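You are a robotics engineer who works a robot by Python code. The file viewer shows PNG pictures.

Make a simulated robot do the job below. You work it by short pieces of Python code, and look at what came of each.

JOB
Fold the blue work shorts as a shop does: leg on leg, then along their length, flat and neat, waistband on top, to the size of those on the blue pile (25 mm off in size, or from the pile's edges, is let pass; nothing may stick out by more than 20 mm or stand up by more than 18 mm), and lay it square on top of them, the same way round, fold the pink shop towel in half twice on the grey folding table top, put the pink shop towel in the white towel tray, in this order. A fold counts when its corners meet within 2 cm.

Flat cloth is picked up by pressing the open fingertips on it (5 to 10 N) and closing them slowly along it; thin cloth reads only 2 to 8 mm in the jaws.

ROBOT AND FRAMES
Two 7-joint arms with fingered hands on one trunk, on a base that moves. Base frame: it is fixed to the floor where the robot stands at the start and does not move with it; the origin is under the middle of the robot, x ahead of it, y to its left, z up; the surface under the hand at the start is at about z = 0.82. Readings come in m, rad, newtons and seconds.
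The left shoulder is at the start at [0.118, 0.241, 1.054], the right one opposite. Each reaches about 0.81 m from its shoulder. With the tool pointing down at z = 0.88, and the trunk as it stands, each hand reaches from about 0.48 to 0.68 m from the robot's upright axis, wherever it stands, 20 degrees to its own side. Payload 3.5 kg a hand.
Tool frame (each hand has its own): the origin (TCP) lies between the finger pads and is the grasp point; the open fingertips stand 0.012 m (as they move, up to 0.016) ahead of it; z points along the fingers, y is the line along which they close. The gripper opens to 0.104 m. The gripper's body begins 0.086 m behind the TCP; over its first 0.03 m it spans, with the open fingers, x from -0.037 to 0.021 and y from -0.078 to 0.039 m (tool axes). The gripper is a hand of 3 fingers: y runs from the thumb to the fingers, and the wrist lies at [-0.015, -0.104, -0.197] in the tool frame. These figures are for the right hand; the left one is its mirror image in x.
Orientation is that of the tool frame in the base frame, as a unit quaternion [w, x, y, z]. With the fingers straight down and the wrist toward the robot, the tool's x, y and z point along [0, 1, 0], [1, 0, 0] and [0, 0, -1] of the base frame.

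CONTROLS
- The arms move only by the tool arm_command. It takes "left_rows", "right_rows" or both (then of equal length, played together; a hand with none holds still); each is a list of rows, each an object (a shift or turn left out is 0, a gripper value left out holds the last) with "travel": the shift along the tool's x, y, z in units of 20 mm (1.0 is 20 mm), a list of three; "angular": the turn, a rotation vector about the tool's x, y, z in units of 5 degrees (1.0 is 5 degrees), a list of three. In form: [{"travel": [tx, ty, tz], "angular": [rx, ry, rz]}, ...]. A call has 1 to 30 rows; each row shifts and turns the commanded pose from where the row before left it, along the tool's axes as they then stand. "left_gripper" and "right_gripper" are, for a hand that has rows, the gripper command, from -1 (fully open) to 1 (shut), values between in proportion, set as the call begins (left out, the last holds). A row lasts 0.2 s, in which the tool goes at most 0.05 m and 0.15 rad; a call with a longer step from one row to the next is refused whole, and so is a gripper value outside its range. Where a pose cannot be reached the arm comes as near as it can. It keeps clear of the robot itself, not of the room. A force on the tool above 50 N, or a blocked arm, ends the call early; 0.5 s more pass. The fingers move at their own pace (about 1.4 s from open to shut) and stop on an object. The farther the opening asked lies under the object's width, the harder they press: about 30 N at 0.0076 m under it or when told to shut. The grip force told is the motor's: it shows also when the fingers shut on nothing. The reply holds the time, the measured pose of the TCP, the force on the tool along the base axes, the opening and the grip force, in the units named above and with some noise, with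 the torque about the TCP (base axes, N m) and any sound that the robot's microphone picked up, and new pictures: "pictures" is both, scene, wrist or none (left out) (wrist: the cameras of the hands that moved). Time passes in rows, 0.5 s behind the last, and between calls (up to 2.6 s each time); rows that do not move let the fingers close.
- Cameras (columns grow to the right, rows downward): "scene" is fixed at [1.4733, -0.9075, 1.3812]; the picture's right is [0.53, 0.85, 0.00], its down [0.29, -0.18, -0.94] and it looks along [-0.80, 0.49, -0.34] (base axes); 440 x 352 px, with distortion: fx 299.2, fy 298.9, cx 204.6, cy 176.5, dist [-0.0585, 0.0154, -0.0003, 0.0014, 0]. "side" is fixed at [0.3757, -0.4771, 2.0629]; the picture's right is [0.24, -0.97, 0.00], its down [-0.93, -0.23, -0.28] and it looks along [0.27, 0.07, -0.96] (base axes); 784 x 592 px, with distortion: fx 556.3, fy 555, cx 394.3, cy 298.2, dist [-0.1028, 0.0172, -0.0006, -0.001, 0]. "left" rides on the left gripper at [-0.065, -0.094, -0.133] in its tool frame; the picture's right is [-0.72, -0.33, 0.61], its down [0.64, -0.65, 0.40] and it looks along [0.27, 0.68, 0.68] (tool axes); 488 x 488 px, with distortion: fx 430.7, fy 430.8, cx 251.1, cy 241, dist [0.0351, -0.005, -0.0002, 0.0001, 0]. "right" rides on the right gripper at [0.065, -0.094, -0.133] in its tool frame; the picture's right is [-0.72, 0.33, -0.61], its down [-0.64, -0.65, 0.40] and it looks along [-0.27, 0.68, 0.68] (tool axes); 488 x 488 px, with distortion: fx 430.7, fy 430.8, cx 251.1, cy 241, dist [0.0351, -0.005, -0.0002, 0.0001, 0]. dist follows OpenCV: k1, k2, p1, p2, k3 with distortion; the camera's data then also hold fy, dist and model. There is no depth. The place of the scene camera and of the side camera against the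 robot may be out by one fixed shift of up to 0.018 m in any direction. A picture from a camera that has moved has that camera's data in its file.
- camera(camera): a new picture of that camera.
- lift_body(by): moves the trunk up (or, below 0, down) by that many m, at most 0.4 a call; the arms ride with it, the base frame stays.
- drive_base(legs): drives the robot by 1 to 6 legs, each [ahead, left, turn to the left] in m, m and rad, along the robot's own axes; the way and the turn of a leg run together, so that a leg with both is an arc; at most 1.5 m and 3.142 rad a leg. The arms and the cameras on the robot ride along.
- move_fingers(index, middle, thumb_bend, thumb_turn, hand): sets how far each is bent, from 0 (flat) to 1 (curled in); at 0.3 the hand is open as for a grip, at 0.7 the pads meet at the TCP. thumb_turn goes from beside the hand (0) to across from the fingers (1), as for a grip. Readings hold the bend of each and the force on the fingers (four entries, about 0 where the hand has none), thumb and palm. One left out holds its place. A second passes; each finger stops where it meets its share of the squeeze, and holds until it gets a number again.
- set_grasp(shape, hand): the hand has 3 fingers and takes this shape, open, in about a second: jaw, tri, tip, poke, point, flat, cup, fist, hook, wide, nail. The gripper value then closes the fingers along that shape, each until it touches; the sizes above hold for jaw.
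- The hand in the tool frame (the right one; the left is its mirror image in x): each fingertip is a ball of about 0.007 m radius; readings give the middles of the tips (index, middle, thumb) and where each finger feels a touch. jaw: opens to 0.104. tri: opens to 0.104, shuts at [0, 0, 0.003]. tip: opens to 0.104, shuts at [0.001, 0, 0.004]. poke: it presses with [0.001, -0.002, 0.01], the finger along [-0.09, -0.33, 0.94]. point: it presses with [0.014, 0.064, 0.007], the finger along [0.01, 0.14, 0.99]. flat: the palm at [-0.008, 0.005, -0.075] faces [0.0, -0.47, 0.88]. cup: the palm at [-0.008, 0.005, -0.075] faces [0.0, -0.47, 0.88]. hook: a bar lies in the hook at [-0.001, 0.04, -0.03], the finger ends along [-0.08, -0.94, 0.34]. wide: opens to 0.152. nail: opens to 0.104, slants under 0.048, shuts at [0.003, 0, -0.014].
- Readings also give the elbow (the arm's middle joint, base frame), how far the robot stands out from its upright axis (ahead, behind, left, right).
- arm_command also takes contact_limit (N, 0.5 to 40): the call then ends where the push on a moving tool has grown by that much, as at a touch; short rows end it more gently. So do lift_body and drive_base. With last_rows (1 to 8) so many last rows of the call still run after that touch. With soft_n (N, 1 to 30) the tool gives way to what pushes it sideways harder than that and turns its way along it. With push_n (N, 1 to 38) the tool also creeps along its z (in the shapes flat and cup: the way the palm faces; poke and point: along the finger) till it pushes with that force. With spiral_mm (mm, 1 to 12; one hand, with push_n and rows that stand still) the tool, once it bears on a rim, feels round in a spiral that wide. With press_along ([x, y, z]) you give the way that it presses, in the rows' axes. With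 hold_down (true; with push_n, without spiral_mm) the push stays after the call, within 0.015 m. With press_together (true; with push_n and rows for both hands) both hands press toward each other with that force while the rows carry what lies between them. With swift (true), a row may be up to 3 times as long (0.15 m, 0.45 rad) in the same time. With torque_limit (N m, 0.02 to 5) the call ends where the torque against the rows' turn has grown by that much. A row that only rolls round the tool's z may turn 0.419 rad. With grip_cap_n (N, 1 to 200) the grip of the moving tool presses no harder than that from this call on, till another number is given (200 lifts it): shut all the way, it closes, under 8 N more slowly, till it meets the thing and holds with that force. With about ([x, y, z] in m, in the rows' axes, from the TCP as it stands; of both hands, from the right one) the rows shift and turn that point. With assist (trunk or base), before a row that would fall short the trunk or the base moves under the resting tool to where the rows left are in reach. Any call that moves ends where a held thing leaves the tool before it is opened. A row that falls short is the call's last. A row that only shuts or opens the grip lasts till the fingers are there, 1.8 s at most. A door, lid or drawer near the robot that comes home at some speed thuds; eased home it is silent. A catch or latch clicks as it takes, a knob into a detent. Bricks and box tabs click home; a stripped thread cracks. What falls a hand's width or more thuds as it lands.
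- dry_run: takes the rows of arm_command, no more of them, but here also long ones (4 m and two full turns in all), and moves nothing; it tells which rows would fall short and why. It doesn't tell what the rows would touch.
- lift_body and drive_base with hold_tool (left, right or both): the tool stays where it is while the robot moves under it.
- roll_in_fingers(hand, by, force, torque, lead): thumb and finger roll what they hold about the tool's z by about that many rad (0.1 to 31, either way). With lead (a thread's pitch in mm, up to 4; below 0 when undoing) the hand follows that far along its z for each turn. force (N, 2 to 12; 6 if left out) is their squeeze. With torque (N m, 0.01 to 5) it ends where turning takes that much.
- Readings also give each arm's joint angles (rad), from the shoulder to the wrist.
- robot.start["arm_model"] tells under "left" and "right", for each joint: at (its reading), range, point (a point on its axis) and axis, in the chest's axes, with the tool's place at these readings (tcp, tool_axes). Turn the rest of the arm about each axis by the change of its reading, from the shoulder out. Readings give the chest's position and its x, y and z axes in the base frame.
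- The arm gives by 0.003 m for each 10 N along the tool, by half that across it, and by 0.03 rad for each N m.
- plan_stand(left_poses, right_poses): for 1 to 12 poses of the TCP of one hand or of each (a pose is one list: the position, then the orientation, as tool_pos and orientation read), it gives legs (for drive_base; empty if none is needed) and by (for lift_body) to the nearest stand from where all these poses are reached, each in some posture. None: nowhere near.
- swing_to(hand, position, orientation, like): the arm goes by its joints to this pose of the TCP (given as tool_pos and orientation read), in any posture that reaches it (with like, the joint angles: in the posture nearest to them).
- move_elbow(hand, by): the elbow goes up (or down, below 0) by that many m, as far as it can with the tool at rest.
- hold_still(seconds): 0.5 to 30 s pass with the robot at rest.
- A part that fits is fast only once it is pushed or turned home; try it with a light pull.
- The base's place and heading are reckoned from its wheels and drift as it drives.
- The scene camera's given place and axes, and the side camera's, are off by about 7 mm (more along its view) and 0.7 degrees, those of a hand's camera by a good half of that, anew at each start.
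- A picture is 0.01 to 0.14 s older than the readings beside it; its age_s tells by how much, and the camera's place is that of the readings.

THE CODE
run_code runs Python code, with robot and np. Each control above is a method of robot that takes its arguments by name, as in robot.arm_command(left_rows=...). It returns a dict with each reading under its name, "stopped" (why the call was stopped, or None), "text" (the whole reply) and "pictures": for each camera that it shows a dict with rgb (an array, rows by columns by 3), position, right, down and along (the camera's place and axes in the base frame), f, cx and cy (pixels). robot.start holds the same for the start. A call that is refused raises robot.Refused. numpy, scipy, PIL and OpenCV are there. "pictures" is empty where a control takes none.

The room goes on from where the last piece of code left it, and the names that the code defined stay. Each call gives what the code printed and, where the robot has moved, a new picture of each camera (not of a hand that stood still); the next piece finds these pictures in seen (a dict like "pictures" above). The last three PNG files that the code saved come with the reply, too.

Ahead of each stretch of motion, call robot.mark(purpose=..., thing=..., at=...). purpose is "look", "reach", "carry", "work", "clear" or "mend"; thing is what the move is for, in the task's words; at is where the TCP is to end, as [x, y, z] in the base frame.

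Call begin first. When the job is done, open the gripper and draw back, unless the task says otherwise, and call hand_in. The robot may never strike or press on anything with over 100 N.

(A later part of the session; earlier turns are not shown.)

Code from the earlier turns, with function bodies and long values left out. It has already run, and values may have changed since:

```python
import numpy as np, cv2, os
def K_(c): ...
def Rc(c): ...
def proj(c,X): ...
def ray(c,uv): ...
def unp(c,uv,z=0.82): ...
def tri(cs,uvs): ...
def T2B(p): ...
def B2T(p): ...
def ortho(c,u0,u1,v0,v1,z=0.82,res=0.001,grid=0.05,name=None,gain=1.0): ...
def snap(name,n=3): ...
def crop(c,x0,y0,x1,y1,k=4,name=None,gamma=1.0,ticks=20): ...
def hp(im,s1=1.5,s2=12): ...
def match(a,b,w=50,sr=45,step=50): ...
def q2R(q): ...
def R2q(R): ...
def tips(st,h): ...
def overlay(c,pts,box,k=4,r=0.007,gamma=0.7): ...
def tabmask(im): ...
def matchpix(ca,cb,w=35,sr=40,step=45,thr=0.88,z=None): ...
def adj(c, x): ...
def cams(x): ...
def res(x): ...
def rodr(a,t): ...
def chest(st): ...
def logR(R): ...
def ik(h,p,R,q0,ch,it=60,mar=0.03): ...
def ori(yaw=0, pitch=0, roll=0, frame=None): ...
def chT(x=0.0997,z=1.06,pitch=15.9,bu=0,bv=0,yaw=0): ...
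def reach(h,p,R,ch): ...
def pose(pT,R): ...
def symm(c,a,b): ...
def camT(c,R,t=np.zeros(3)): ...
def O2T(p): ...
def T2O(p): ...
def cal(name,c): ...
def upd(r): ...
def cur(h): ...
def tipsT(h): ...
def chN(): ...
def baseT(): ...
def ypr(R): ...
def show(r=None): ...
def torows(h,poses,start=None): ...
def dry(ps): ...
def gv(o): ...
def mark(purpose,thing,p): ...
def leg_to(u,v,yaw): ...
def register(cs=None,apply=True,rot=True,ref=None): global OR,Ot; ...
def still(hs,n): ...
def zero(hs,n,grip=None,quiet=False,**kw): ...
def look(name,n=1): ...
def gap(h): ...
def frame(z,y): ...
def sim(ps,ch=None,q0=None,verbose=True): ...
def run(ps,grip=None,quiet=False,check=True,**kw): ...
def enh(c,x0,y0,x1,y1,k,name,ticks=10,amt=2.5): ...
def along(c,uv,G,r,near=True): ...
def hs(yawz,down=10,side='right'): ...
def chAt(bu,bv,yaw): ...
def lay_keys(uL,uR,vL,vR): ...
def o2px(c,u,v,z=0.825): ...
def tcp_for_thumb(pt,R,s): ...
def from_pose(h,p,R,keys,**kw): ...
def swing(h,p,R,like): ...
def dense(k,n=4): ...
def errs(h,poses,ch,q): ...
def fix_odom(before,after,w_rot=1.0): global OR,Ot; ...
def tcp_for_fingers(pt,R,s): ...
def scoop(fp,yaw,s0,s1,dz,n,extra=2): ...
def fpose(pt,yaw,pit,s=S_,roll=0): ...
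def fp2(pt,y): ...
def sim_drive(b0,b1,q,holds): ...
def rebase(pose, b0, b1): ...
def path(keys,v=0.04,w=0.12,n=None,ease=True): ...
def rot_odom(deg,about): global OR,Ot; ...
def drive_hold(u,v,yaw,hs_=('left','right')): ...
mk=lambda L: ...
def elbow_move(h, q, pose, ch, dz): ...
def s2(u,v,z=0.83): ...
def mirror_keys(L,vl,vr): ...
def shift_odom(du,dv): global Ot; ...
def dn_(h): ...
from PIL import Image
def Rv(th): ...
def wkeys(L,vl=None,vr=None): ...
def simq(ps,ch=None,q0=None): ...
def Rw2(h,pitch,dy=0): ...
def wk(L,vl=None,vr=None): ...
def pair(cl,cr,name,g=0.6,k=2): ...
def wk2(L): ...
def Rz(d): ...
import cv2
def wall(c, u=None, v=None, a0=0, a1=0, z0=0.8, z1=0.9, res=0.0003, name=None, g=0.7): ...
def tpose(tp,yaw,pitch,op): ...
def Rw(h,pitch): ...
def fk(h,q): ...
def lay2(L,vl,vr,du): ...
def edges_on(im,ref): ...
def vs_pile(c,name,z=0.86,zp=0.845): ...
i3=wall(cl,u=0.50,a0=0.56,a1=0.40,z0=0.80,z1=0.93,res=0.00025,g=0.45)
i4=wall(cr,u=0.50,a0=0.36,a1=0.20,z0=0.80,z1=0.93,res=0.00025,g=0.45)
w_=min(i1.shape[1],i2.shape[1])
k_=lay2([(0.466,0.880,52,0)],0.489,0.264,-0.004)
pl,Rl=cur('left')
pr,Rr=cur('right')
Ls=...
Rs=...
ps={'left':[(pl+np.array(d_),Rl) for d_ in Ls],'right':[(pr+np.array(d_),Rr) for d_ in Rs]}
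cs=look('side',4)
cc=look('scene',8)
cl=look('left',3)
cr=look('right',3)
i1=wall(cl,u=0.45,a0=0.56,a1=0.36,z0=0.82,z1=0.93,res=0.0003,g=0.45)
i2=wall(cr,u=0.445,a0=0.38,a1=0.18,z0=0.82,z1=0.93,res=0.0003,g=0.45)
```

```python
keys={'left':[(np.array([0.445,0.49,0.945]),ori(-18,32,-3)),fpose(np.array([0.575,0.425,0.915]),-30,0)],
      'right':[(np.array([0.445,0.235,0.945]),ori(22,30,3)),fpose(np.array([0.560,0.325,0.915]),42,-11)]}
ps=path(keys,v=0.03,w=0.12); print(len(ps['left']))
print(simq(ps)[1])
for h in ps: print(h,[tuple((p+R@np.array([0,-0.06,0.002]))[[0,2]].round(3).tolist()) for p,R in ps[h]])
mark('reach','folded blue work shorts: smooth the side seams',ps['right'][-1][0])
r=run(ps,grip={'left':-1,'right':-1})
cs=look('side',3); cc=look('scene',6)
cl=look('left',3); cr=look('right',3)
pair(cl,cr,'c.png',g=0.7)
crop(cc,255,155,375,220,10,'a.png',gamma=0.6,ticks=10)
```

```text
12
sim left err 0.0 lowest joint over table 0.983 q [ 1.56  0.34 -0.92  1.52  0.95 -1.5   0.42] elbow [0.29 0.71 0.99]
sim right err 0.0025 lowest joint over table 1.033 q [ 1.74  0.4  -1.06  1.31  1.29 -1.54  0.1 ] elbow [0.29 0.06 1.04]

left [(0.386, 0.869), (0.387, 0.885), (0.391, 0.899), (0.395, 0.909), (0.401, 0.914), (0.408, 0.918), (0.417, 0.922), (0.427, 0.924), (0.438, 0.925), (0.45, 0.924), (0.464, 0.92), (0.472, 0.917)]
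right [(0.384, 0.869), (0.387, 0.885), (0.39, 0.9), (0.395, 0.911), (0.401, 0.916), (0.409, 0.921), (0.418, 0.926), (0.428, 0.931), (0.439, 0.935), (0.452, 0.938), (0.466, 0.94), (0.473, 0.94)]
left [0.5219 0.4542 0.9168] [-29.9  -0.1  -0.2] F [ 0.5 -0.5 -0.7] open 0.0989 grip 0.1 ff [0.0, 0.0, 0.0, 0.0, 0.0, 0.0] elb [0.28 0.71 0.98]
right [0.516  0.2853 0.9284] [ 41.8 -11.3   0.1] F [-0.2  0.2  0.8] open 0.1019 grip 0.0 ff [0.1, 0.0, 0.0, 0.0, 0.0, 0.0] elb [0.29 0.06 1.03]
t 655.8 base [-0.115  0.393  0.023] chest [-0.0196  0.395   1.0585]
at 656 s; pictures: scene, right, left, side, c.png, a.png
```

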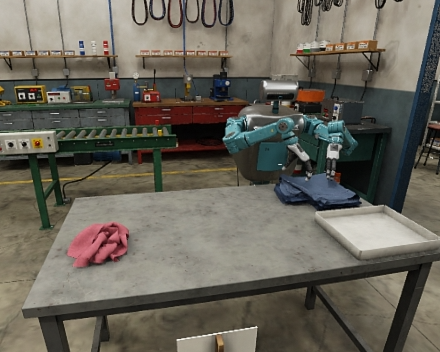

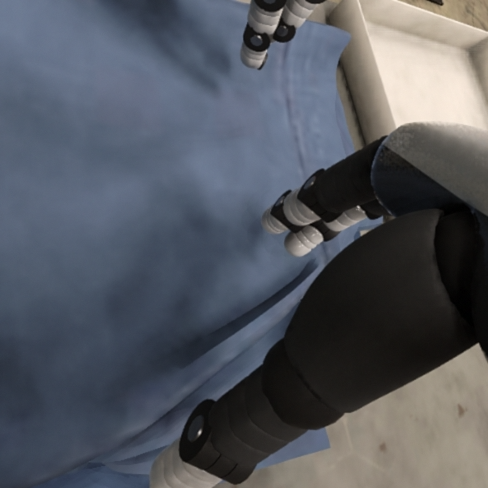

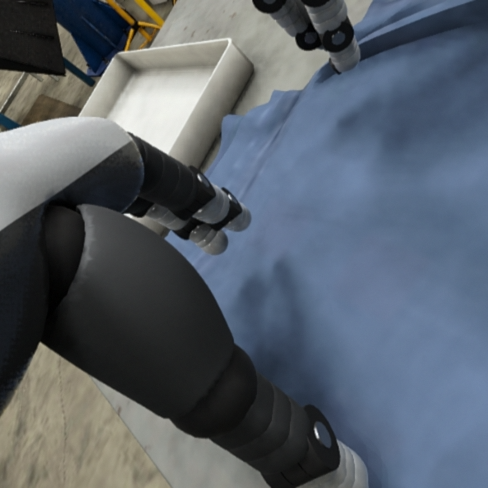

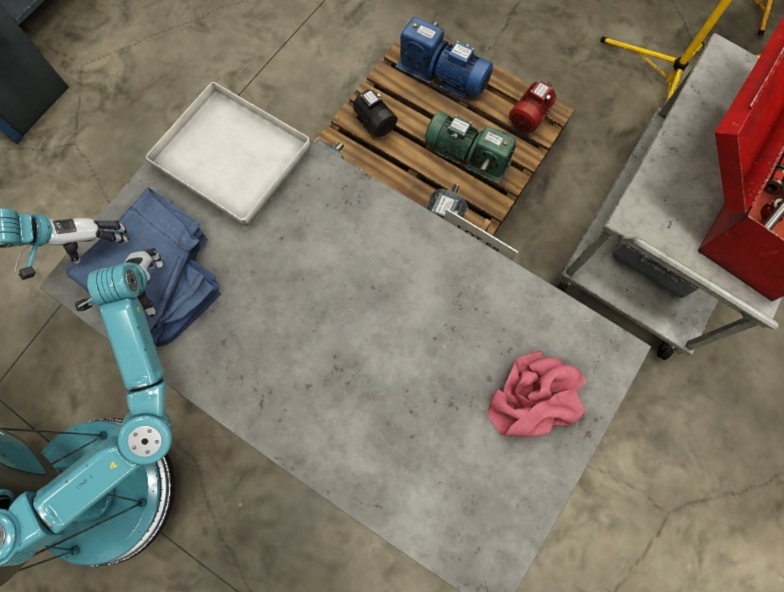

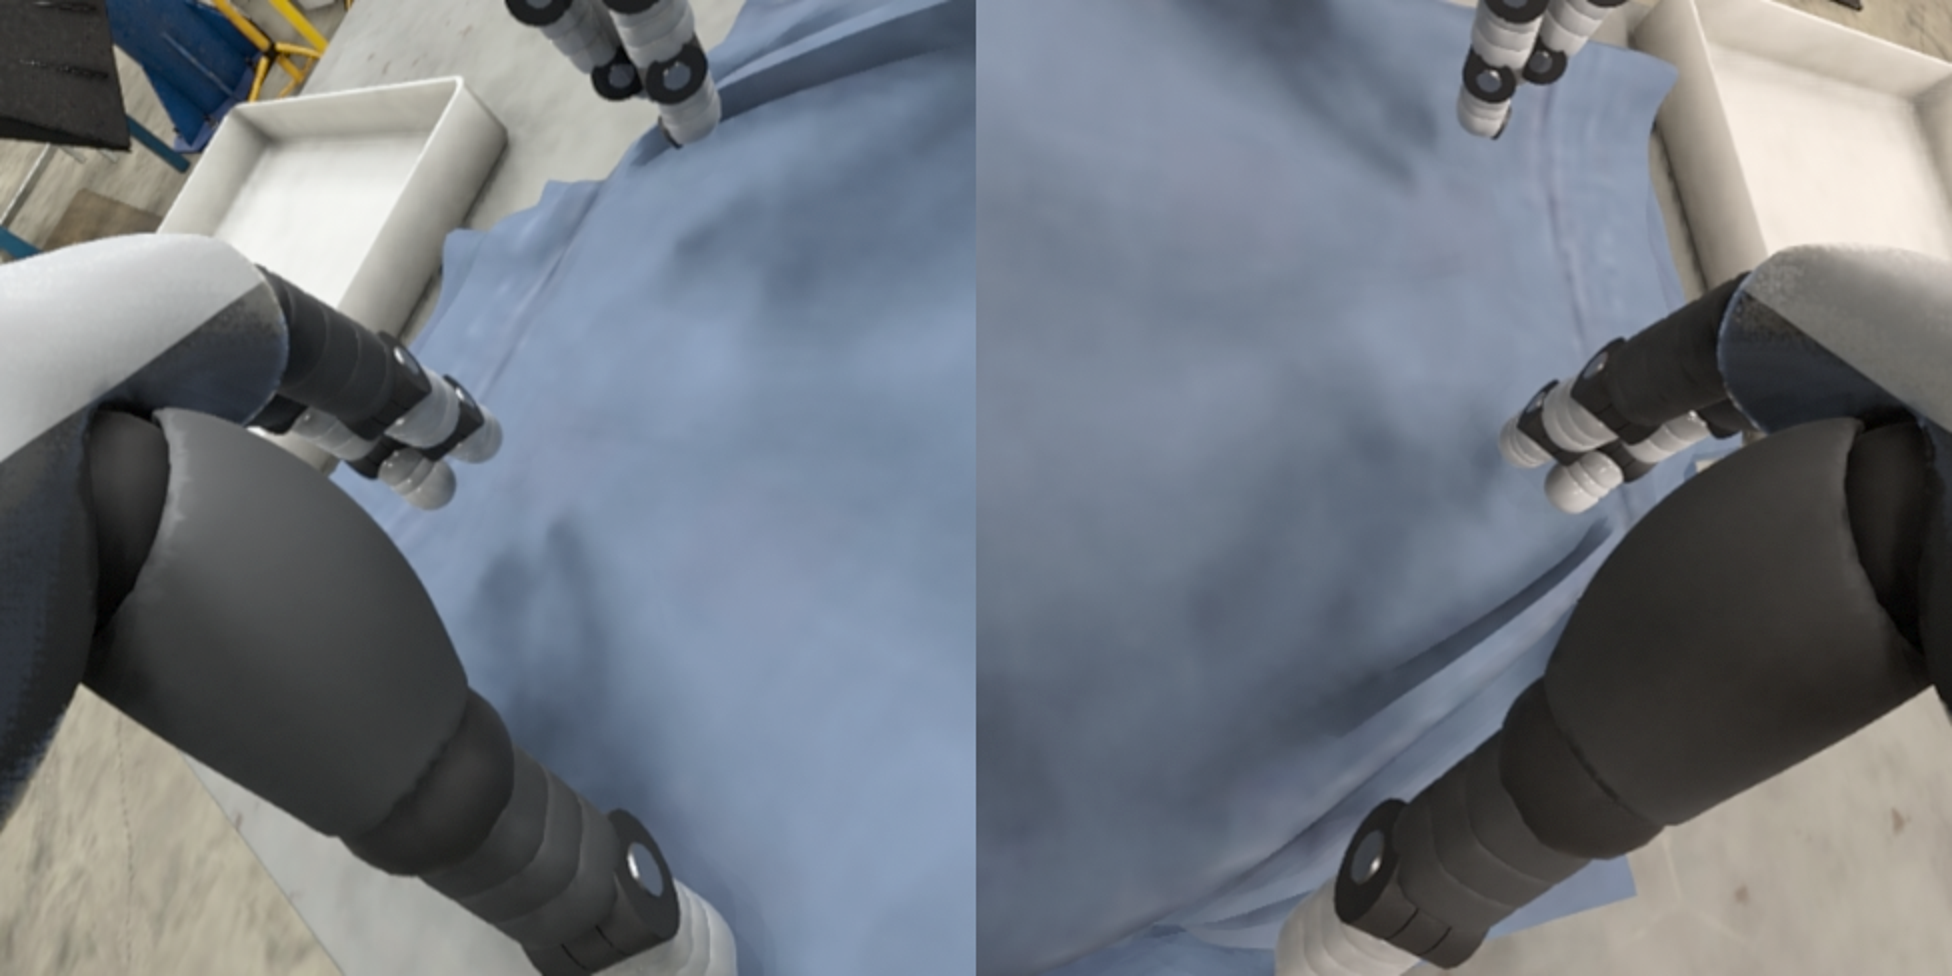

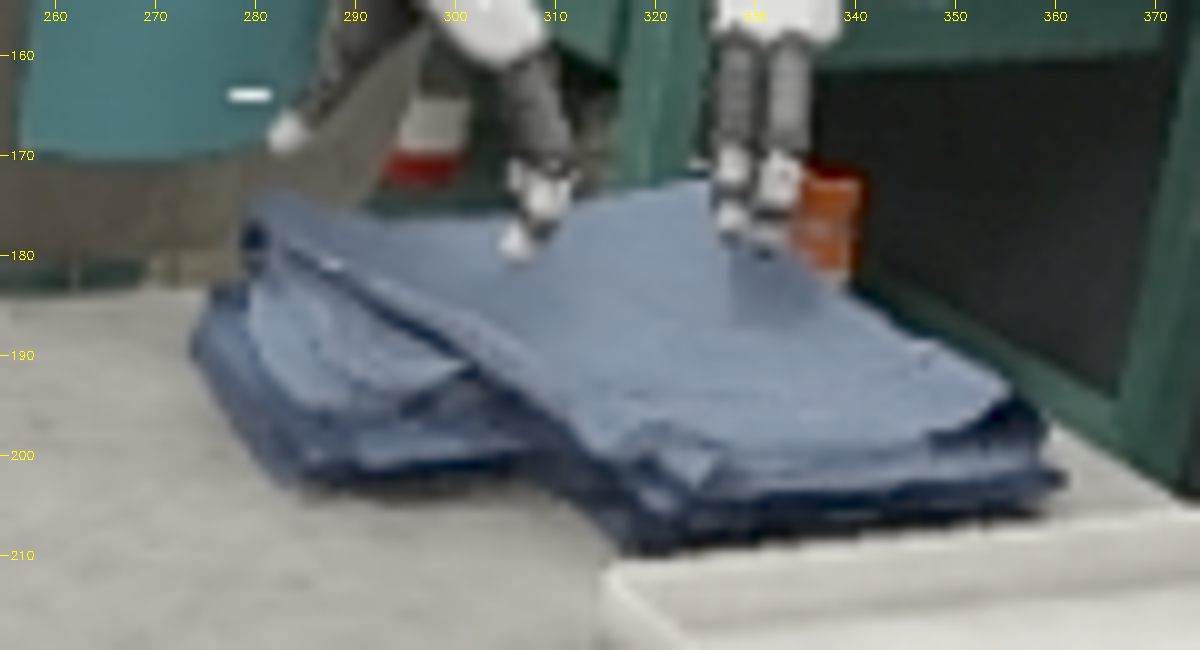

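```python
def orthoA(c,u0,u1,v0,v1,z,res):
    us=np.arange(u1,u0,-res); vs=np.arange(v1,v0,-res); Vv,Uu=np.meshgrid(vs,us)
    P=np.stack([Uu,Vv,np.full_like(Uu,z)],-1)
    uv=proj(c,P.reshape(-1,3)).reshape(Uu.shape+(2,)).astype(np.float32)
    src=c['rgbf'] if 'rgbf' in c else c['rgb'].astype(np.float32)
    im=cv2.remap(src.astype(np.float32),uv[...,0],uv[...,1],cv2.INTER_LINEAR,borderValue=0)
    return im,us,vs
def lookf(name,n):
    rs=[robot.camera(camera=name) for i in range(n)]
    c=dict(rs[-1]['pictures'][name]); f_=np.mean([x_['pictures'][name]['rgb'].astype(np.float32) for x_ in rs],0)
    c['rgb']=f_.round().astype(np.uint8); c['position']=np.mean([x_['pictures'][name]['position'] for x_ in rs],0)
    d=cal(name,c); d['rgbf']=f_; return d
def sweep(c1,c2,box,zs,res=0.001,s1=1.2,s2=5,win=9,colour='blue'):
    sc_=[]
    for z in zs:
        A=[];Mk=[]
        for c in (c1,c2):
            im,us,vs=orthoA(c,*box,z,res)
            m=((im[...,2]>im[...,0]*1.22)&(im[...,2]>35)) if colour=='blue' else ((im[...,0]>im[...,1]*1.35)&(im[...,0]>35))
            m=cv2.erode(m.astype(np.float32),np.ones((3,3)))
            g=np.log(im.sum(-1)+5)
            gb=lambda a,s: cv2.GaussianBlur(a*m,(0,0),s)/(cv2.GaussianBlur(m,(0,0),s)+1e-4)
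            A.append((gb(g,s1)-gb(g,s2))*m); Mk.append(m)
        m=Mk[0]*Mk[1]; G=lambda a: cv2.GaussianBlur(a*m,(0,0),win)
        sc_.append(np.where(G(np.ones_like(m))>0.5,G(A[0]*A[1])/np.sqrt(G(A[0]**2)*G(A[1]**2)+1e-12),-1))
    sc_=np.array(sc_); return np.array(zs)[sc_.argmax(0)],sc_.max(0),us,vs
cl=lookf('left',8); cr=lookf('right',8)
Hh,Sc,us,vs=sweep(cl,cr,(0.42,0.72,0.22,0.53),np.arange(0.845,0.905,0.001))
def table(Hh,Sc,us,vs,step=20,thr=0.6):
    print('     ',' '.join('%4.2f'%v_ for v_ in vs[10::step]))
    for i in range(10,len(us),step): print('%4.2f '%us[i],' '.join(('%4d'%round(Hh[i,j]*1000) if Sc[i,j]>thr else '   .') for j in range(10,len(vs),step)))
table(Hh,Sc,us,vs)
```

```text
0.52 0.50 0.48 0.46 0.44 0.42 0.40 0.38 0.36 0.34 0.32 0.30 0.28 0.26 0.24 0.22
0.71     .    .    .    .    .    .    .    .    .    .    .    .    .    .    .    .
0.69     .    .    .    .    .    .    .    .    .    .    .    .    .    .    .    .
0.67     .    .    .    .    .    .    .    .    .    .    .    .    .    .    .    .
0.65     .    .    .    .    .    .    .    .    .    .    .    .    .    .    .    .
0.63     .    .    .    .    .    .    .    .    .    .    .    .    .    .    .    .
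0.61     .    .    .  860    .    .    .    .    .    .    .    .    .    .    .    .
0.59     .    .    .  867  867  866    .  871    .  864  869    .    .    .    .    .
0.57     .    .    .  869  869  869  868  869  867  866  866  875  882    .    .    .
0.55     .    .  870  870  870  870  868  871  868  867  869  876  883    .    .    .
0.53     .    .  861  871  869  868  867  869  868  867  868  875    .    .    .    .
0.51     .    .    .  867  868  867  867  868  868  867  868    .    .    .    .    .
0.49     .    .    .    .  868  868  867  869  870    .    .    .    .    .    .    .
0.47     .    .    .    .    .  870    .    .    .    .    .    .    .    .    .    .
0.45     .    .    .    .    .    .    .    .    .    .    .    .    .    .    .    .
0.43     .    .    .    .    .    .    .    .    .    .    .    .    .    .    .    .
at 656 s; pictures: none, as the robot has not moved
```

```python
ps=path({'left':[fpose(np.array([0.575,0.425,0.864]),-30,0)],'right':[fpose(np.array([0.556,0.322,0.876]),42,-12)]},v=0.014); print(len(ps['left']))
mark('work','folded blue work shorts: smooth the side seams',fpose(np.array([0.582,0.205,0.861]),42,-12)[0])
r=run(ps,quiet=True)
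r=zero(['left'],4,push_n=6,press_along=dn_('left'),hold_down=True)
print(tipsT('left'))
ps=path({'right':[fpose(np.array([0.557,0.310,0.873]),42,-12),fpose(np.array([0.563,0.288,0.8725]),42,-12),fpose(np.array([0.573,0.268,0.868]),42,-12),fpose(np.array([0.580,0.250,0.862]),42,-12),fpose(np.array([0.582,0.228,0.860]),42,-12)]},v=0.010); print(len(ps['right']))
r=run(ps)
print(tipsT('right'))
cs=look('side',3); cc=look('scene',6)
vs_pile(cs,'b.png',z=0.862,zp=0.848)
cl=look('left',3); cr=look('right',3)
pair(cl,cr,'c.png',g=0.7)
crop(cc,255,155,375,220,10,'a.png',gamma=0.6,ticks=10)
```

```text
5
left [0.5254 0.4557 0.8718] [-29.9   0.4   0.1] F [-2.   0.5  5.8] open 0.0936 grip 0.1 ff [0.1, 0.0, 0.0, 0.0, 0.1, 0.0] elb [0.28 0.72 0.96]
right [0.5136 0.2846 0.8934] [ 41.9 -11.6   0. ] F [0.8 0.5 0.5] open 0.1019 grip 0.0 ff [0.0, 0.0, 0.0, 0.1, 0.0, 0.1] elb [0.28 0.05 1.01]
t 658.6 base [-0.115  0.393  0.023] chest [-0.0195  0.3949  1.0576]
[[0.5722 0.4216 0.8688]
 [0.5825 0.4358 0.8685]
 [0.4763 0.4837 0.8704]]
12
left [0.5241 0.4554 0.8702] [-29.9   0.7   0.1] F [ 0.3 -0.8  5.5] open 0.0906 grip 0.1 ff [0.0, 0.0, 0.1, 0.0, 0.1, 0.0] elb [0.28 0.72 0.96]
right [0.5415 0.1916 0.8792] [ 42.3 -11.4  -0.3] F [0.  3.7 4.1] open 0.1041 grip 0.0 ff [0.0, 0.1, 0.0, 0.1, 0.1, 0.0] elb [0.27 0.02 1.01]
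t 662.3 base [-0.115  0.393  0.023] chest [-0.0198  0.3953  1.0576]
[[0.5803 0.234  0.8647]
 [0.5918 0.2242 0.8629]
 [0.4978 0.1518 0.8892]]
at 675 s; pictures: scene, right, left, side, b.png, c.png, a.png
```

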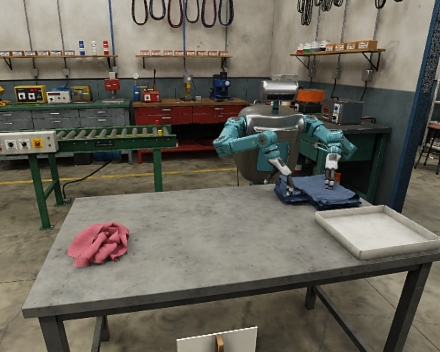

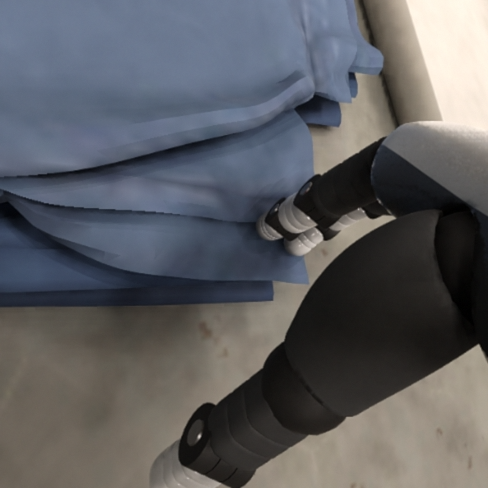

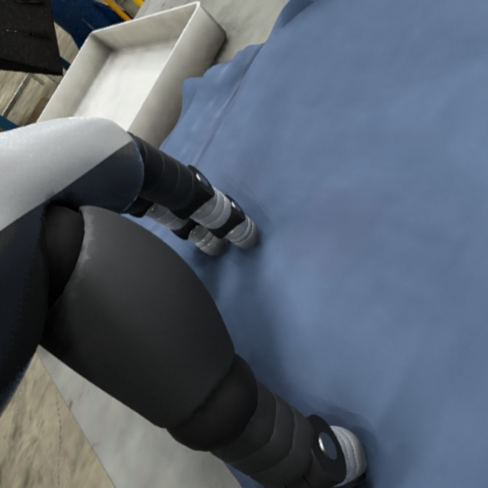

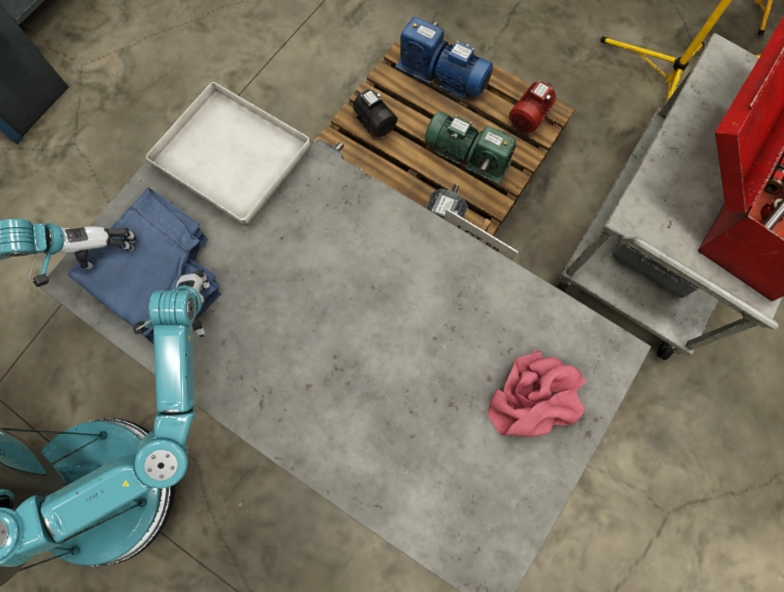

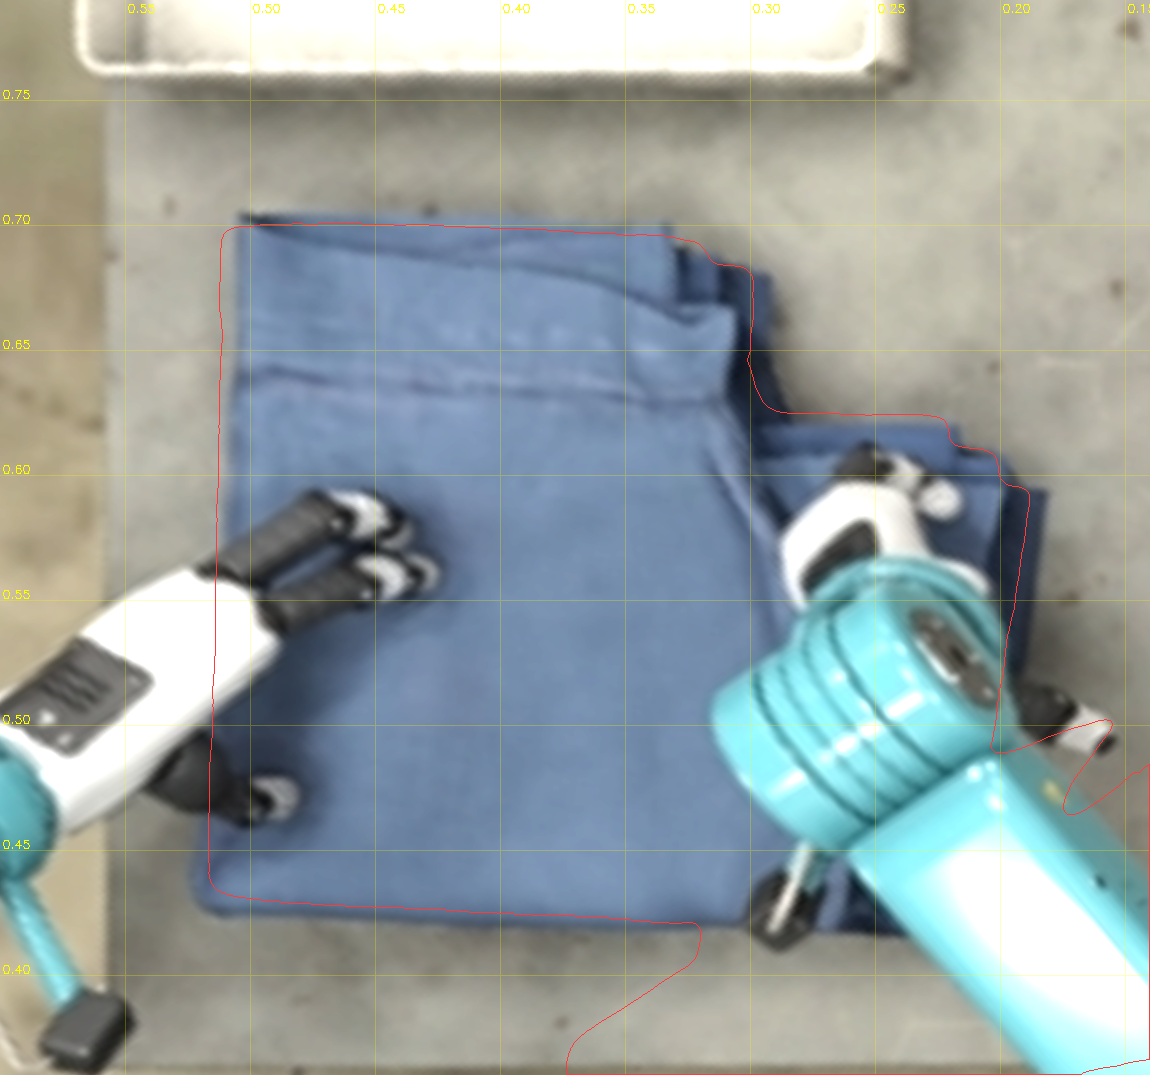

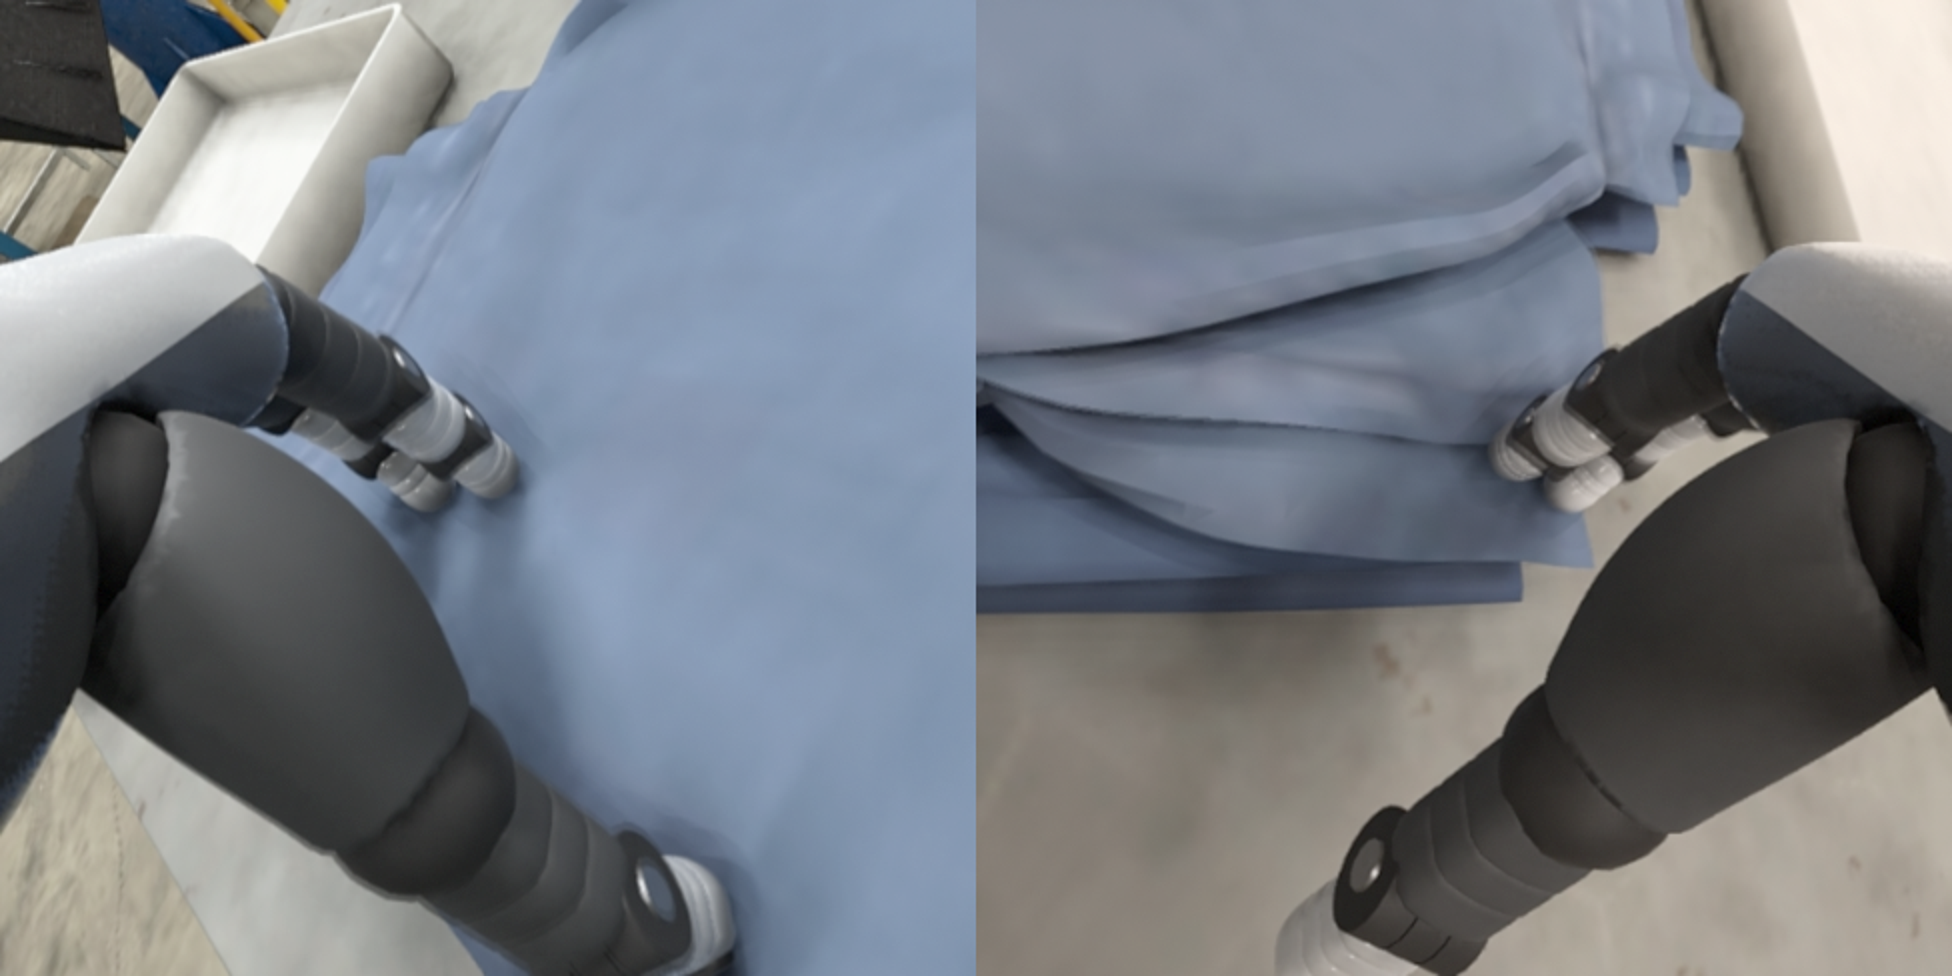

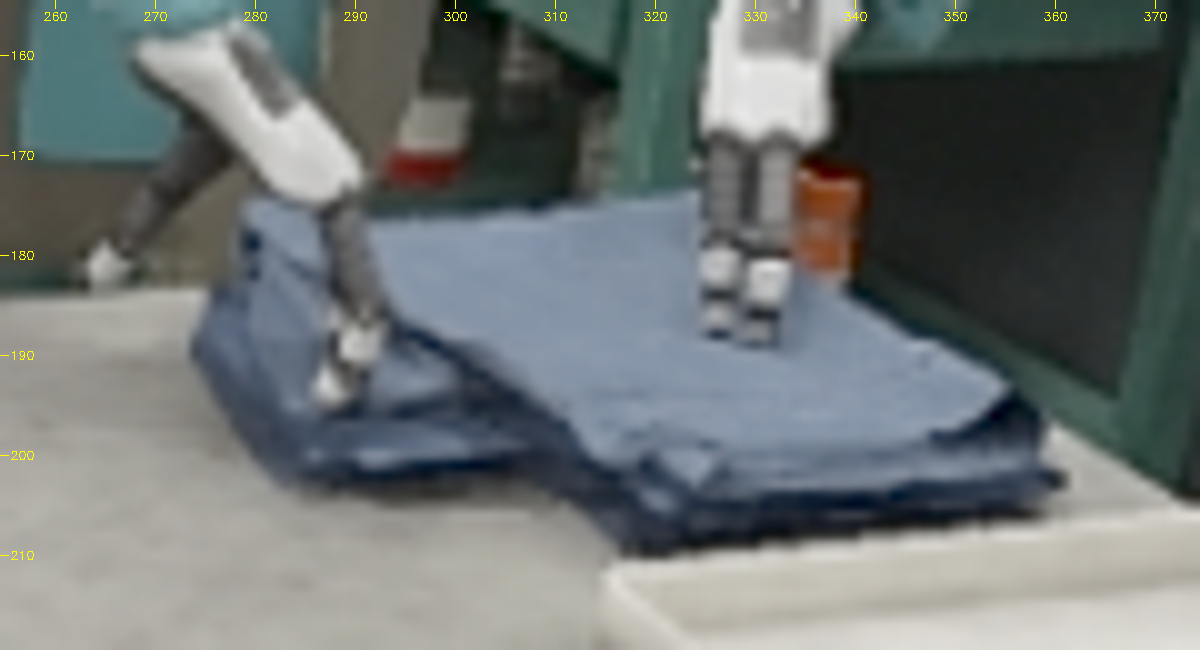

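```python
cr=lookf('right',5)
ortho(cr,0.42,0.73,0.17,0.42,z=0.860,res=0.0003,grid=0.02,name='a.png',gain=1.3)
print(cr['position'])
print(tri([cr,cs],[(307.5,283),(213.5,290.5)]))
enh(cs,130,215,240,350,9,'b.png',ticks=10,amt=1.5)
```

```text
[0.4461 0.1919 1.0233]
(array([0.5888, 0.198 , 0.8633]), [0.0013, 0.0013])
at 679 s; pictures: a.png, b.png
```

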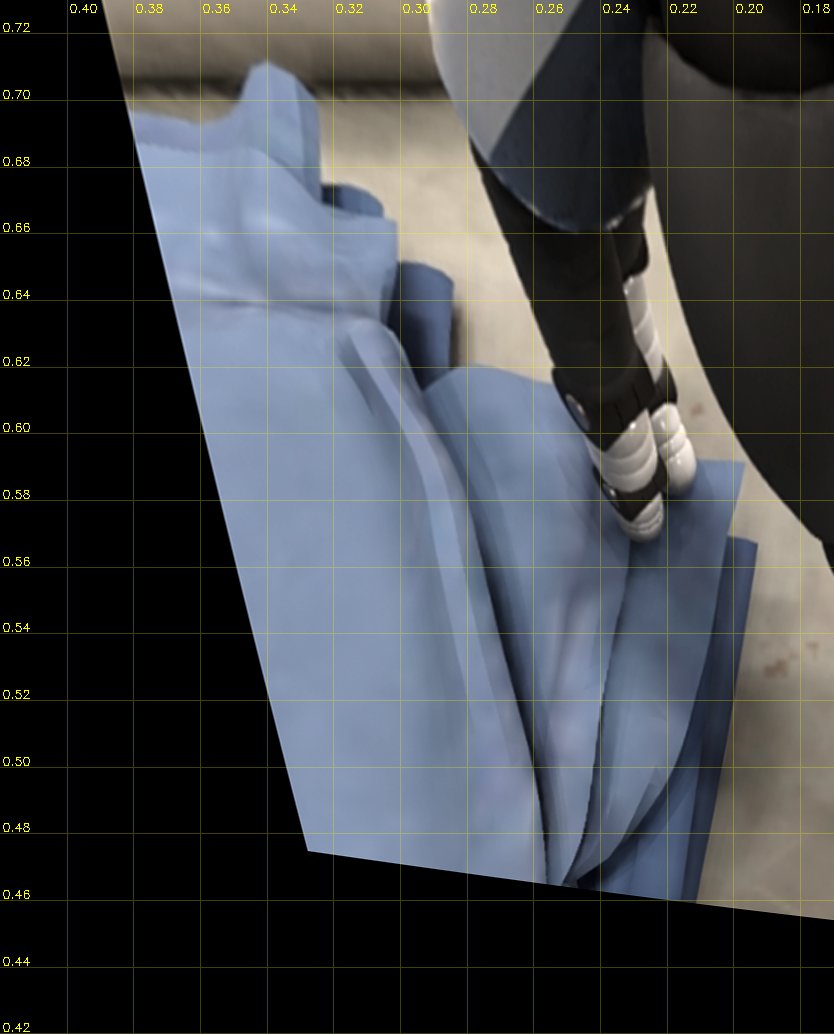

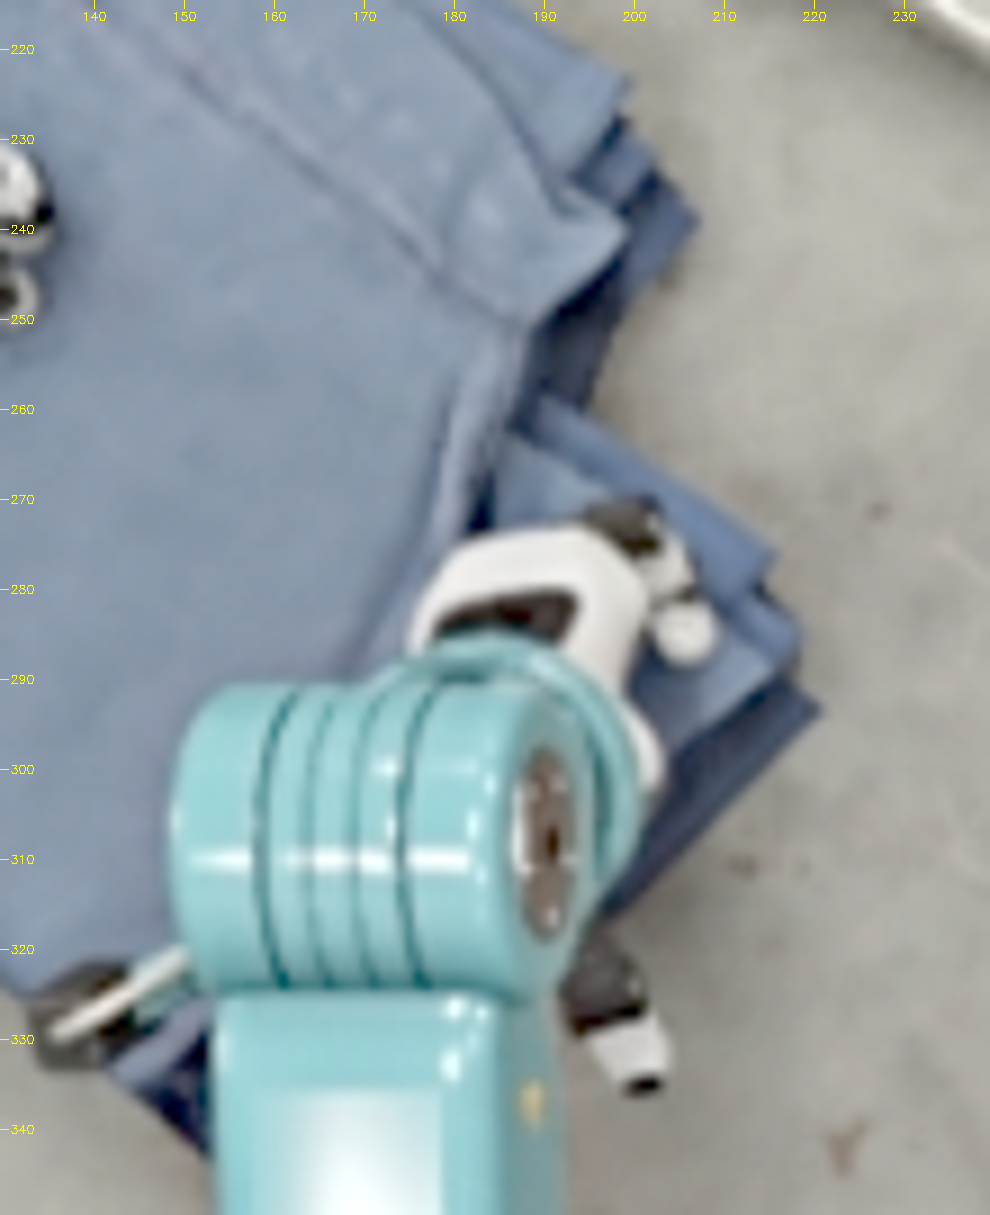

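```python
pl,Rl=cur('left'); pr,Rr=cur('right')
keys={'left':[(pl+[0,0,0.022],Rl),fpose(np.array([0.560,0.330,0.905]),-60,-8)],
      'right':[(pr+[0,0.002,0.015],Rr),fpose(np.array([0.570,0.214,0.888]),65,-12)]}
ps=path(keys,v=0.025); print(len(ps['left']))
qq,t_=simq(ps); print(t_)
B2=(-0.015,0.393,0.0)
st={'left':rebase(ps['left'][-1],baseT(),B2),'right':ps['right'][-1]}
k_={'left':[fpose(np.array([0.650,0.313,0.865]),-60,-8),fpose(np.array([0.678,0.325,0.865]),-60,-5)],'right':[fpose(np.array([0.570,0.214,0.865]),65,-12),fpose(np.array([0.59,0.232,0.865]),65,-12)]}
print(simq({h:from_pose(h,*st[h],k_[h],v=0.02)[h] for h in k_},chAt(*B2),qq)[1])
mark('reach','folded blue work shorts: waist corner and hem corner',fpose(np.array([0.650,0.313,0.865]),-60,-8)[0])
r=run(ps,quiet=True)
r=drive_hold(*B2,hs_=('right',))
cs=look('side',4)
pts=list(tipsT('left'))+list(tipsT('right'))
Image.fromarray(overlay(cs,pts,(100,190,260,340),8)).save('a.png')
cl=lookf('left',4); cr=lookf('right',4)
pair(cl,cr,'c.png',g=0.7)
```

```text
9
sim left err 0.0002 lowest joint over table 0.972 q [ 1.72  0.02 -0.94  0.94  1.19 -1.49 -0.25] elbow [0.3  0.62 1.03]
sim right err 0.0001 lowest joint over table 1.034 q [ 1.72  0.49 -0.98  0.95  1.45 -1.6  -0.72] elbow [0.28 0.03 1.03]

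sim left err 0.0001 lowest joint over table 1.003 q [ 1.64  0.02 -0.94  0.9   1.17 -1.36 -0.33] elbow [0.4  0.62 1.01]
sim right err 0.0002 lowest joint over table 0.993 q [ 1.54  0.71 -0.94  1.54  1.48 -1.57 -0.4 ] elbow [ 0.34 -0.03  0.99]

rot 0.44789008496723204
odom fix [0.0012 0.0023 0.    ]
left [0.6291 0.3834 0.9131] [-59.6  -8.7  -0.4] F [-0.6 -0.3 -0.3] open 0.1013 grip 0.2 ff [0.0, 0.0, 0.1, 0.0, 0.0, 0.1] elb [0.4  0.61 1.03]
right [0.5441 0.1604 0.9002] [ 65.  -12.5   0.5] F [ 0.1 -0.3 -0.5] open 0.103 grip 0.1 ff [0.1, 0.0, 0.0, 0.1, 0.0, 0.0] elb [ 0.32 -0.04  1.  ]
t 685.5 base [-0.018  0.394  0.175] chest [0.0789 0.3945 1.0602]
at 685 s; pictures: scene, right, left, side, a.png, c.png
```

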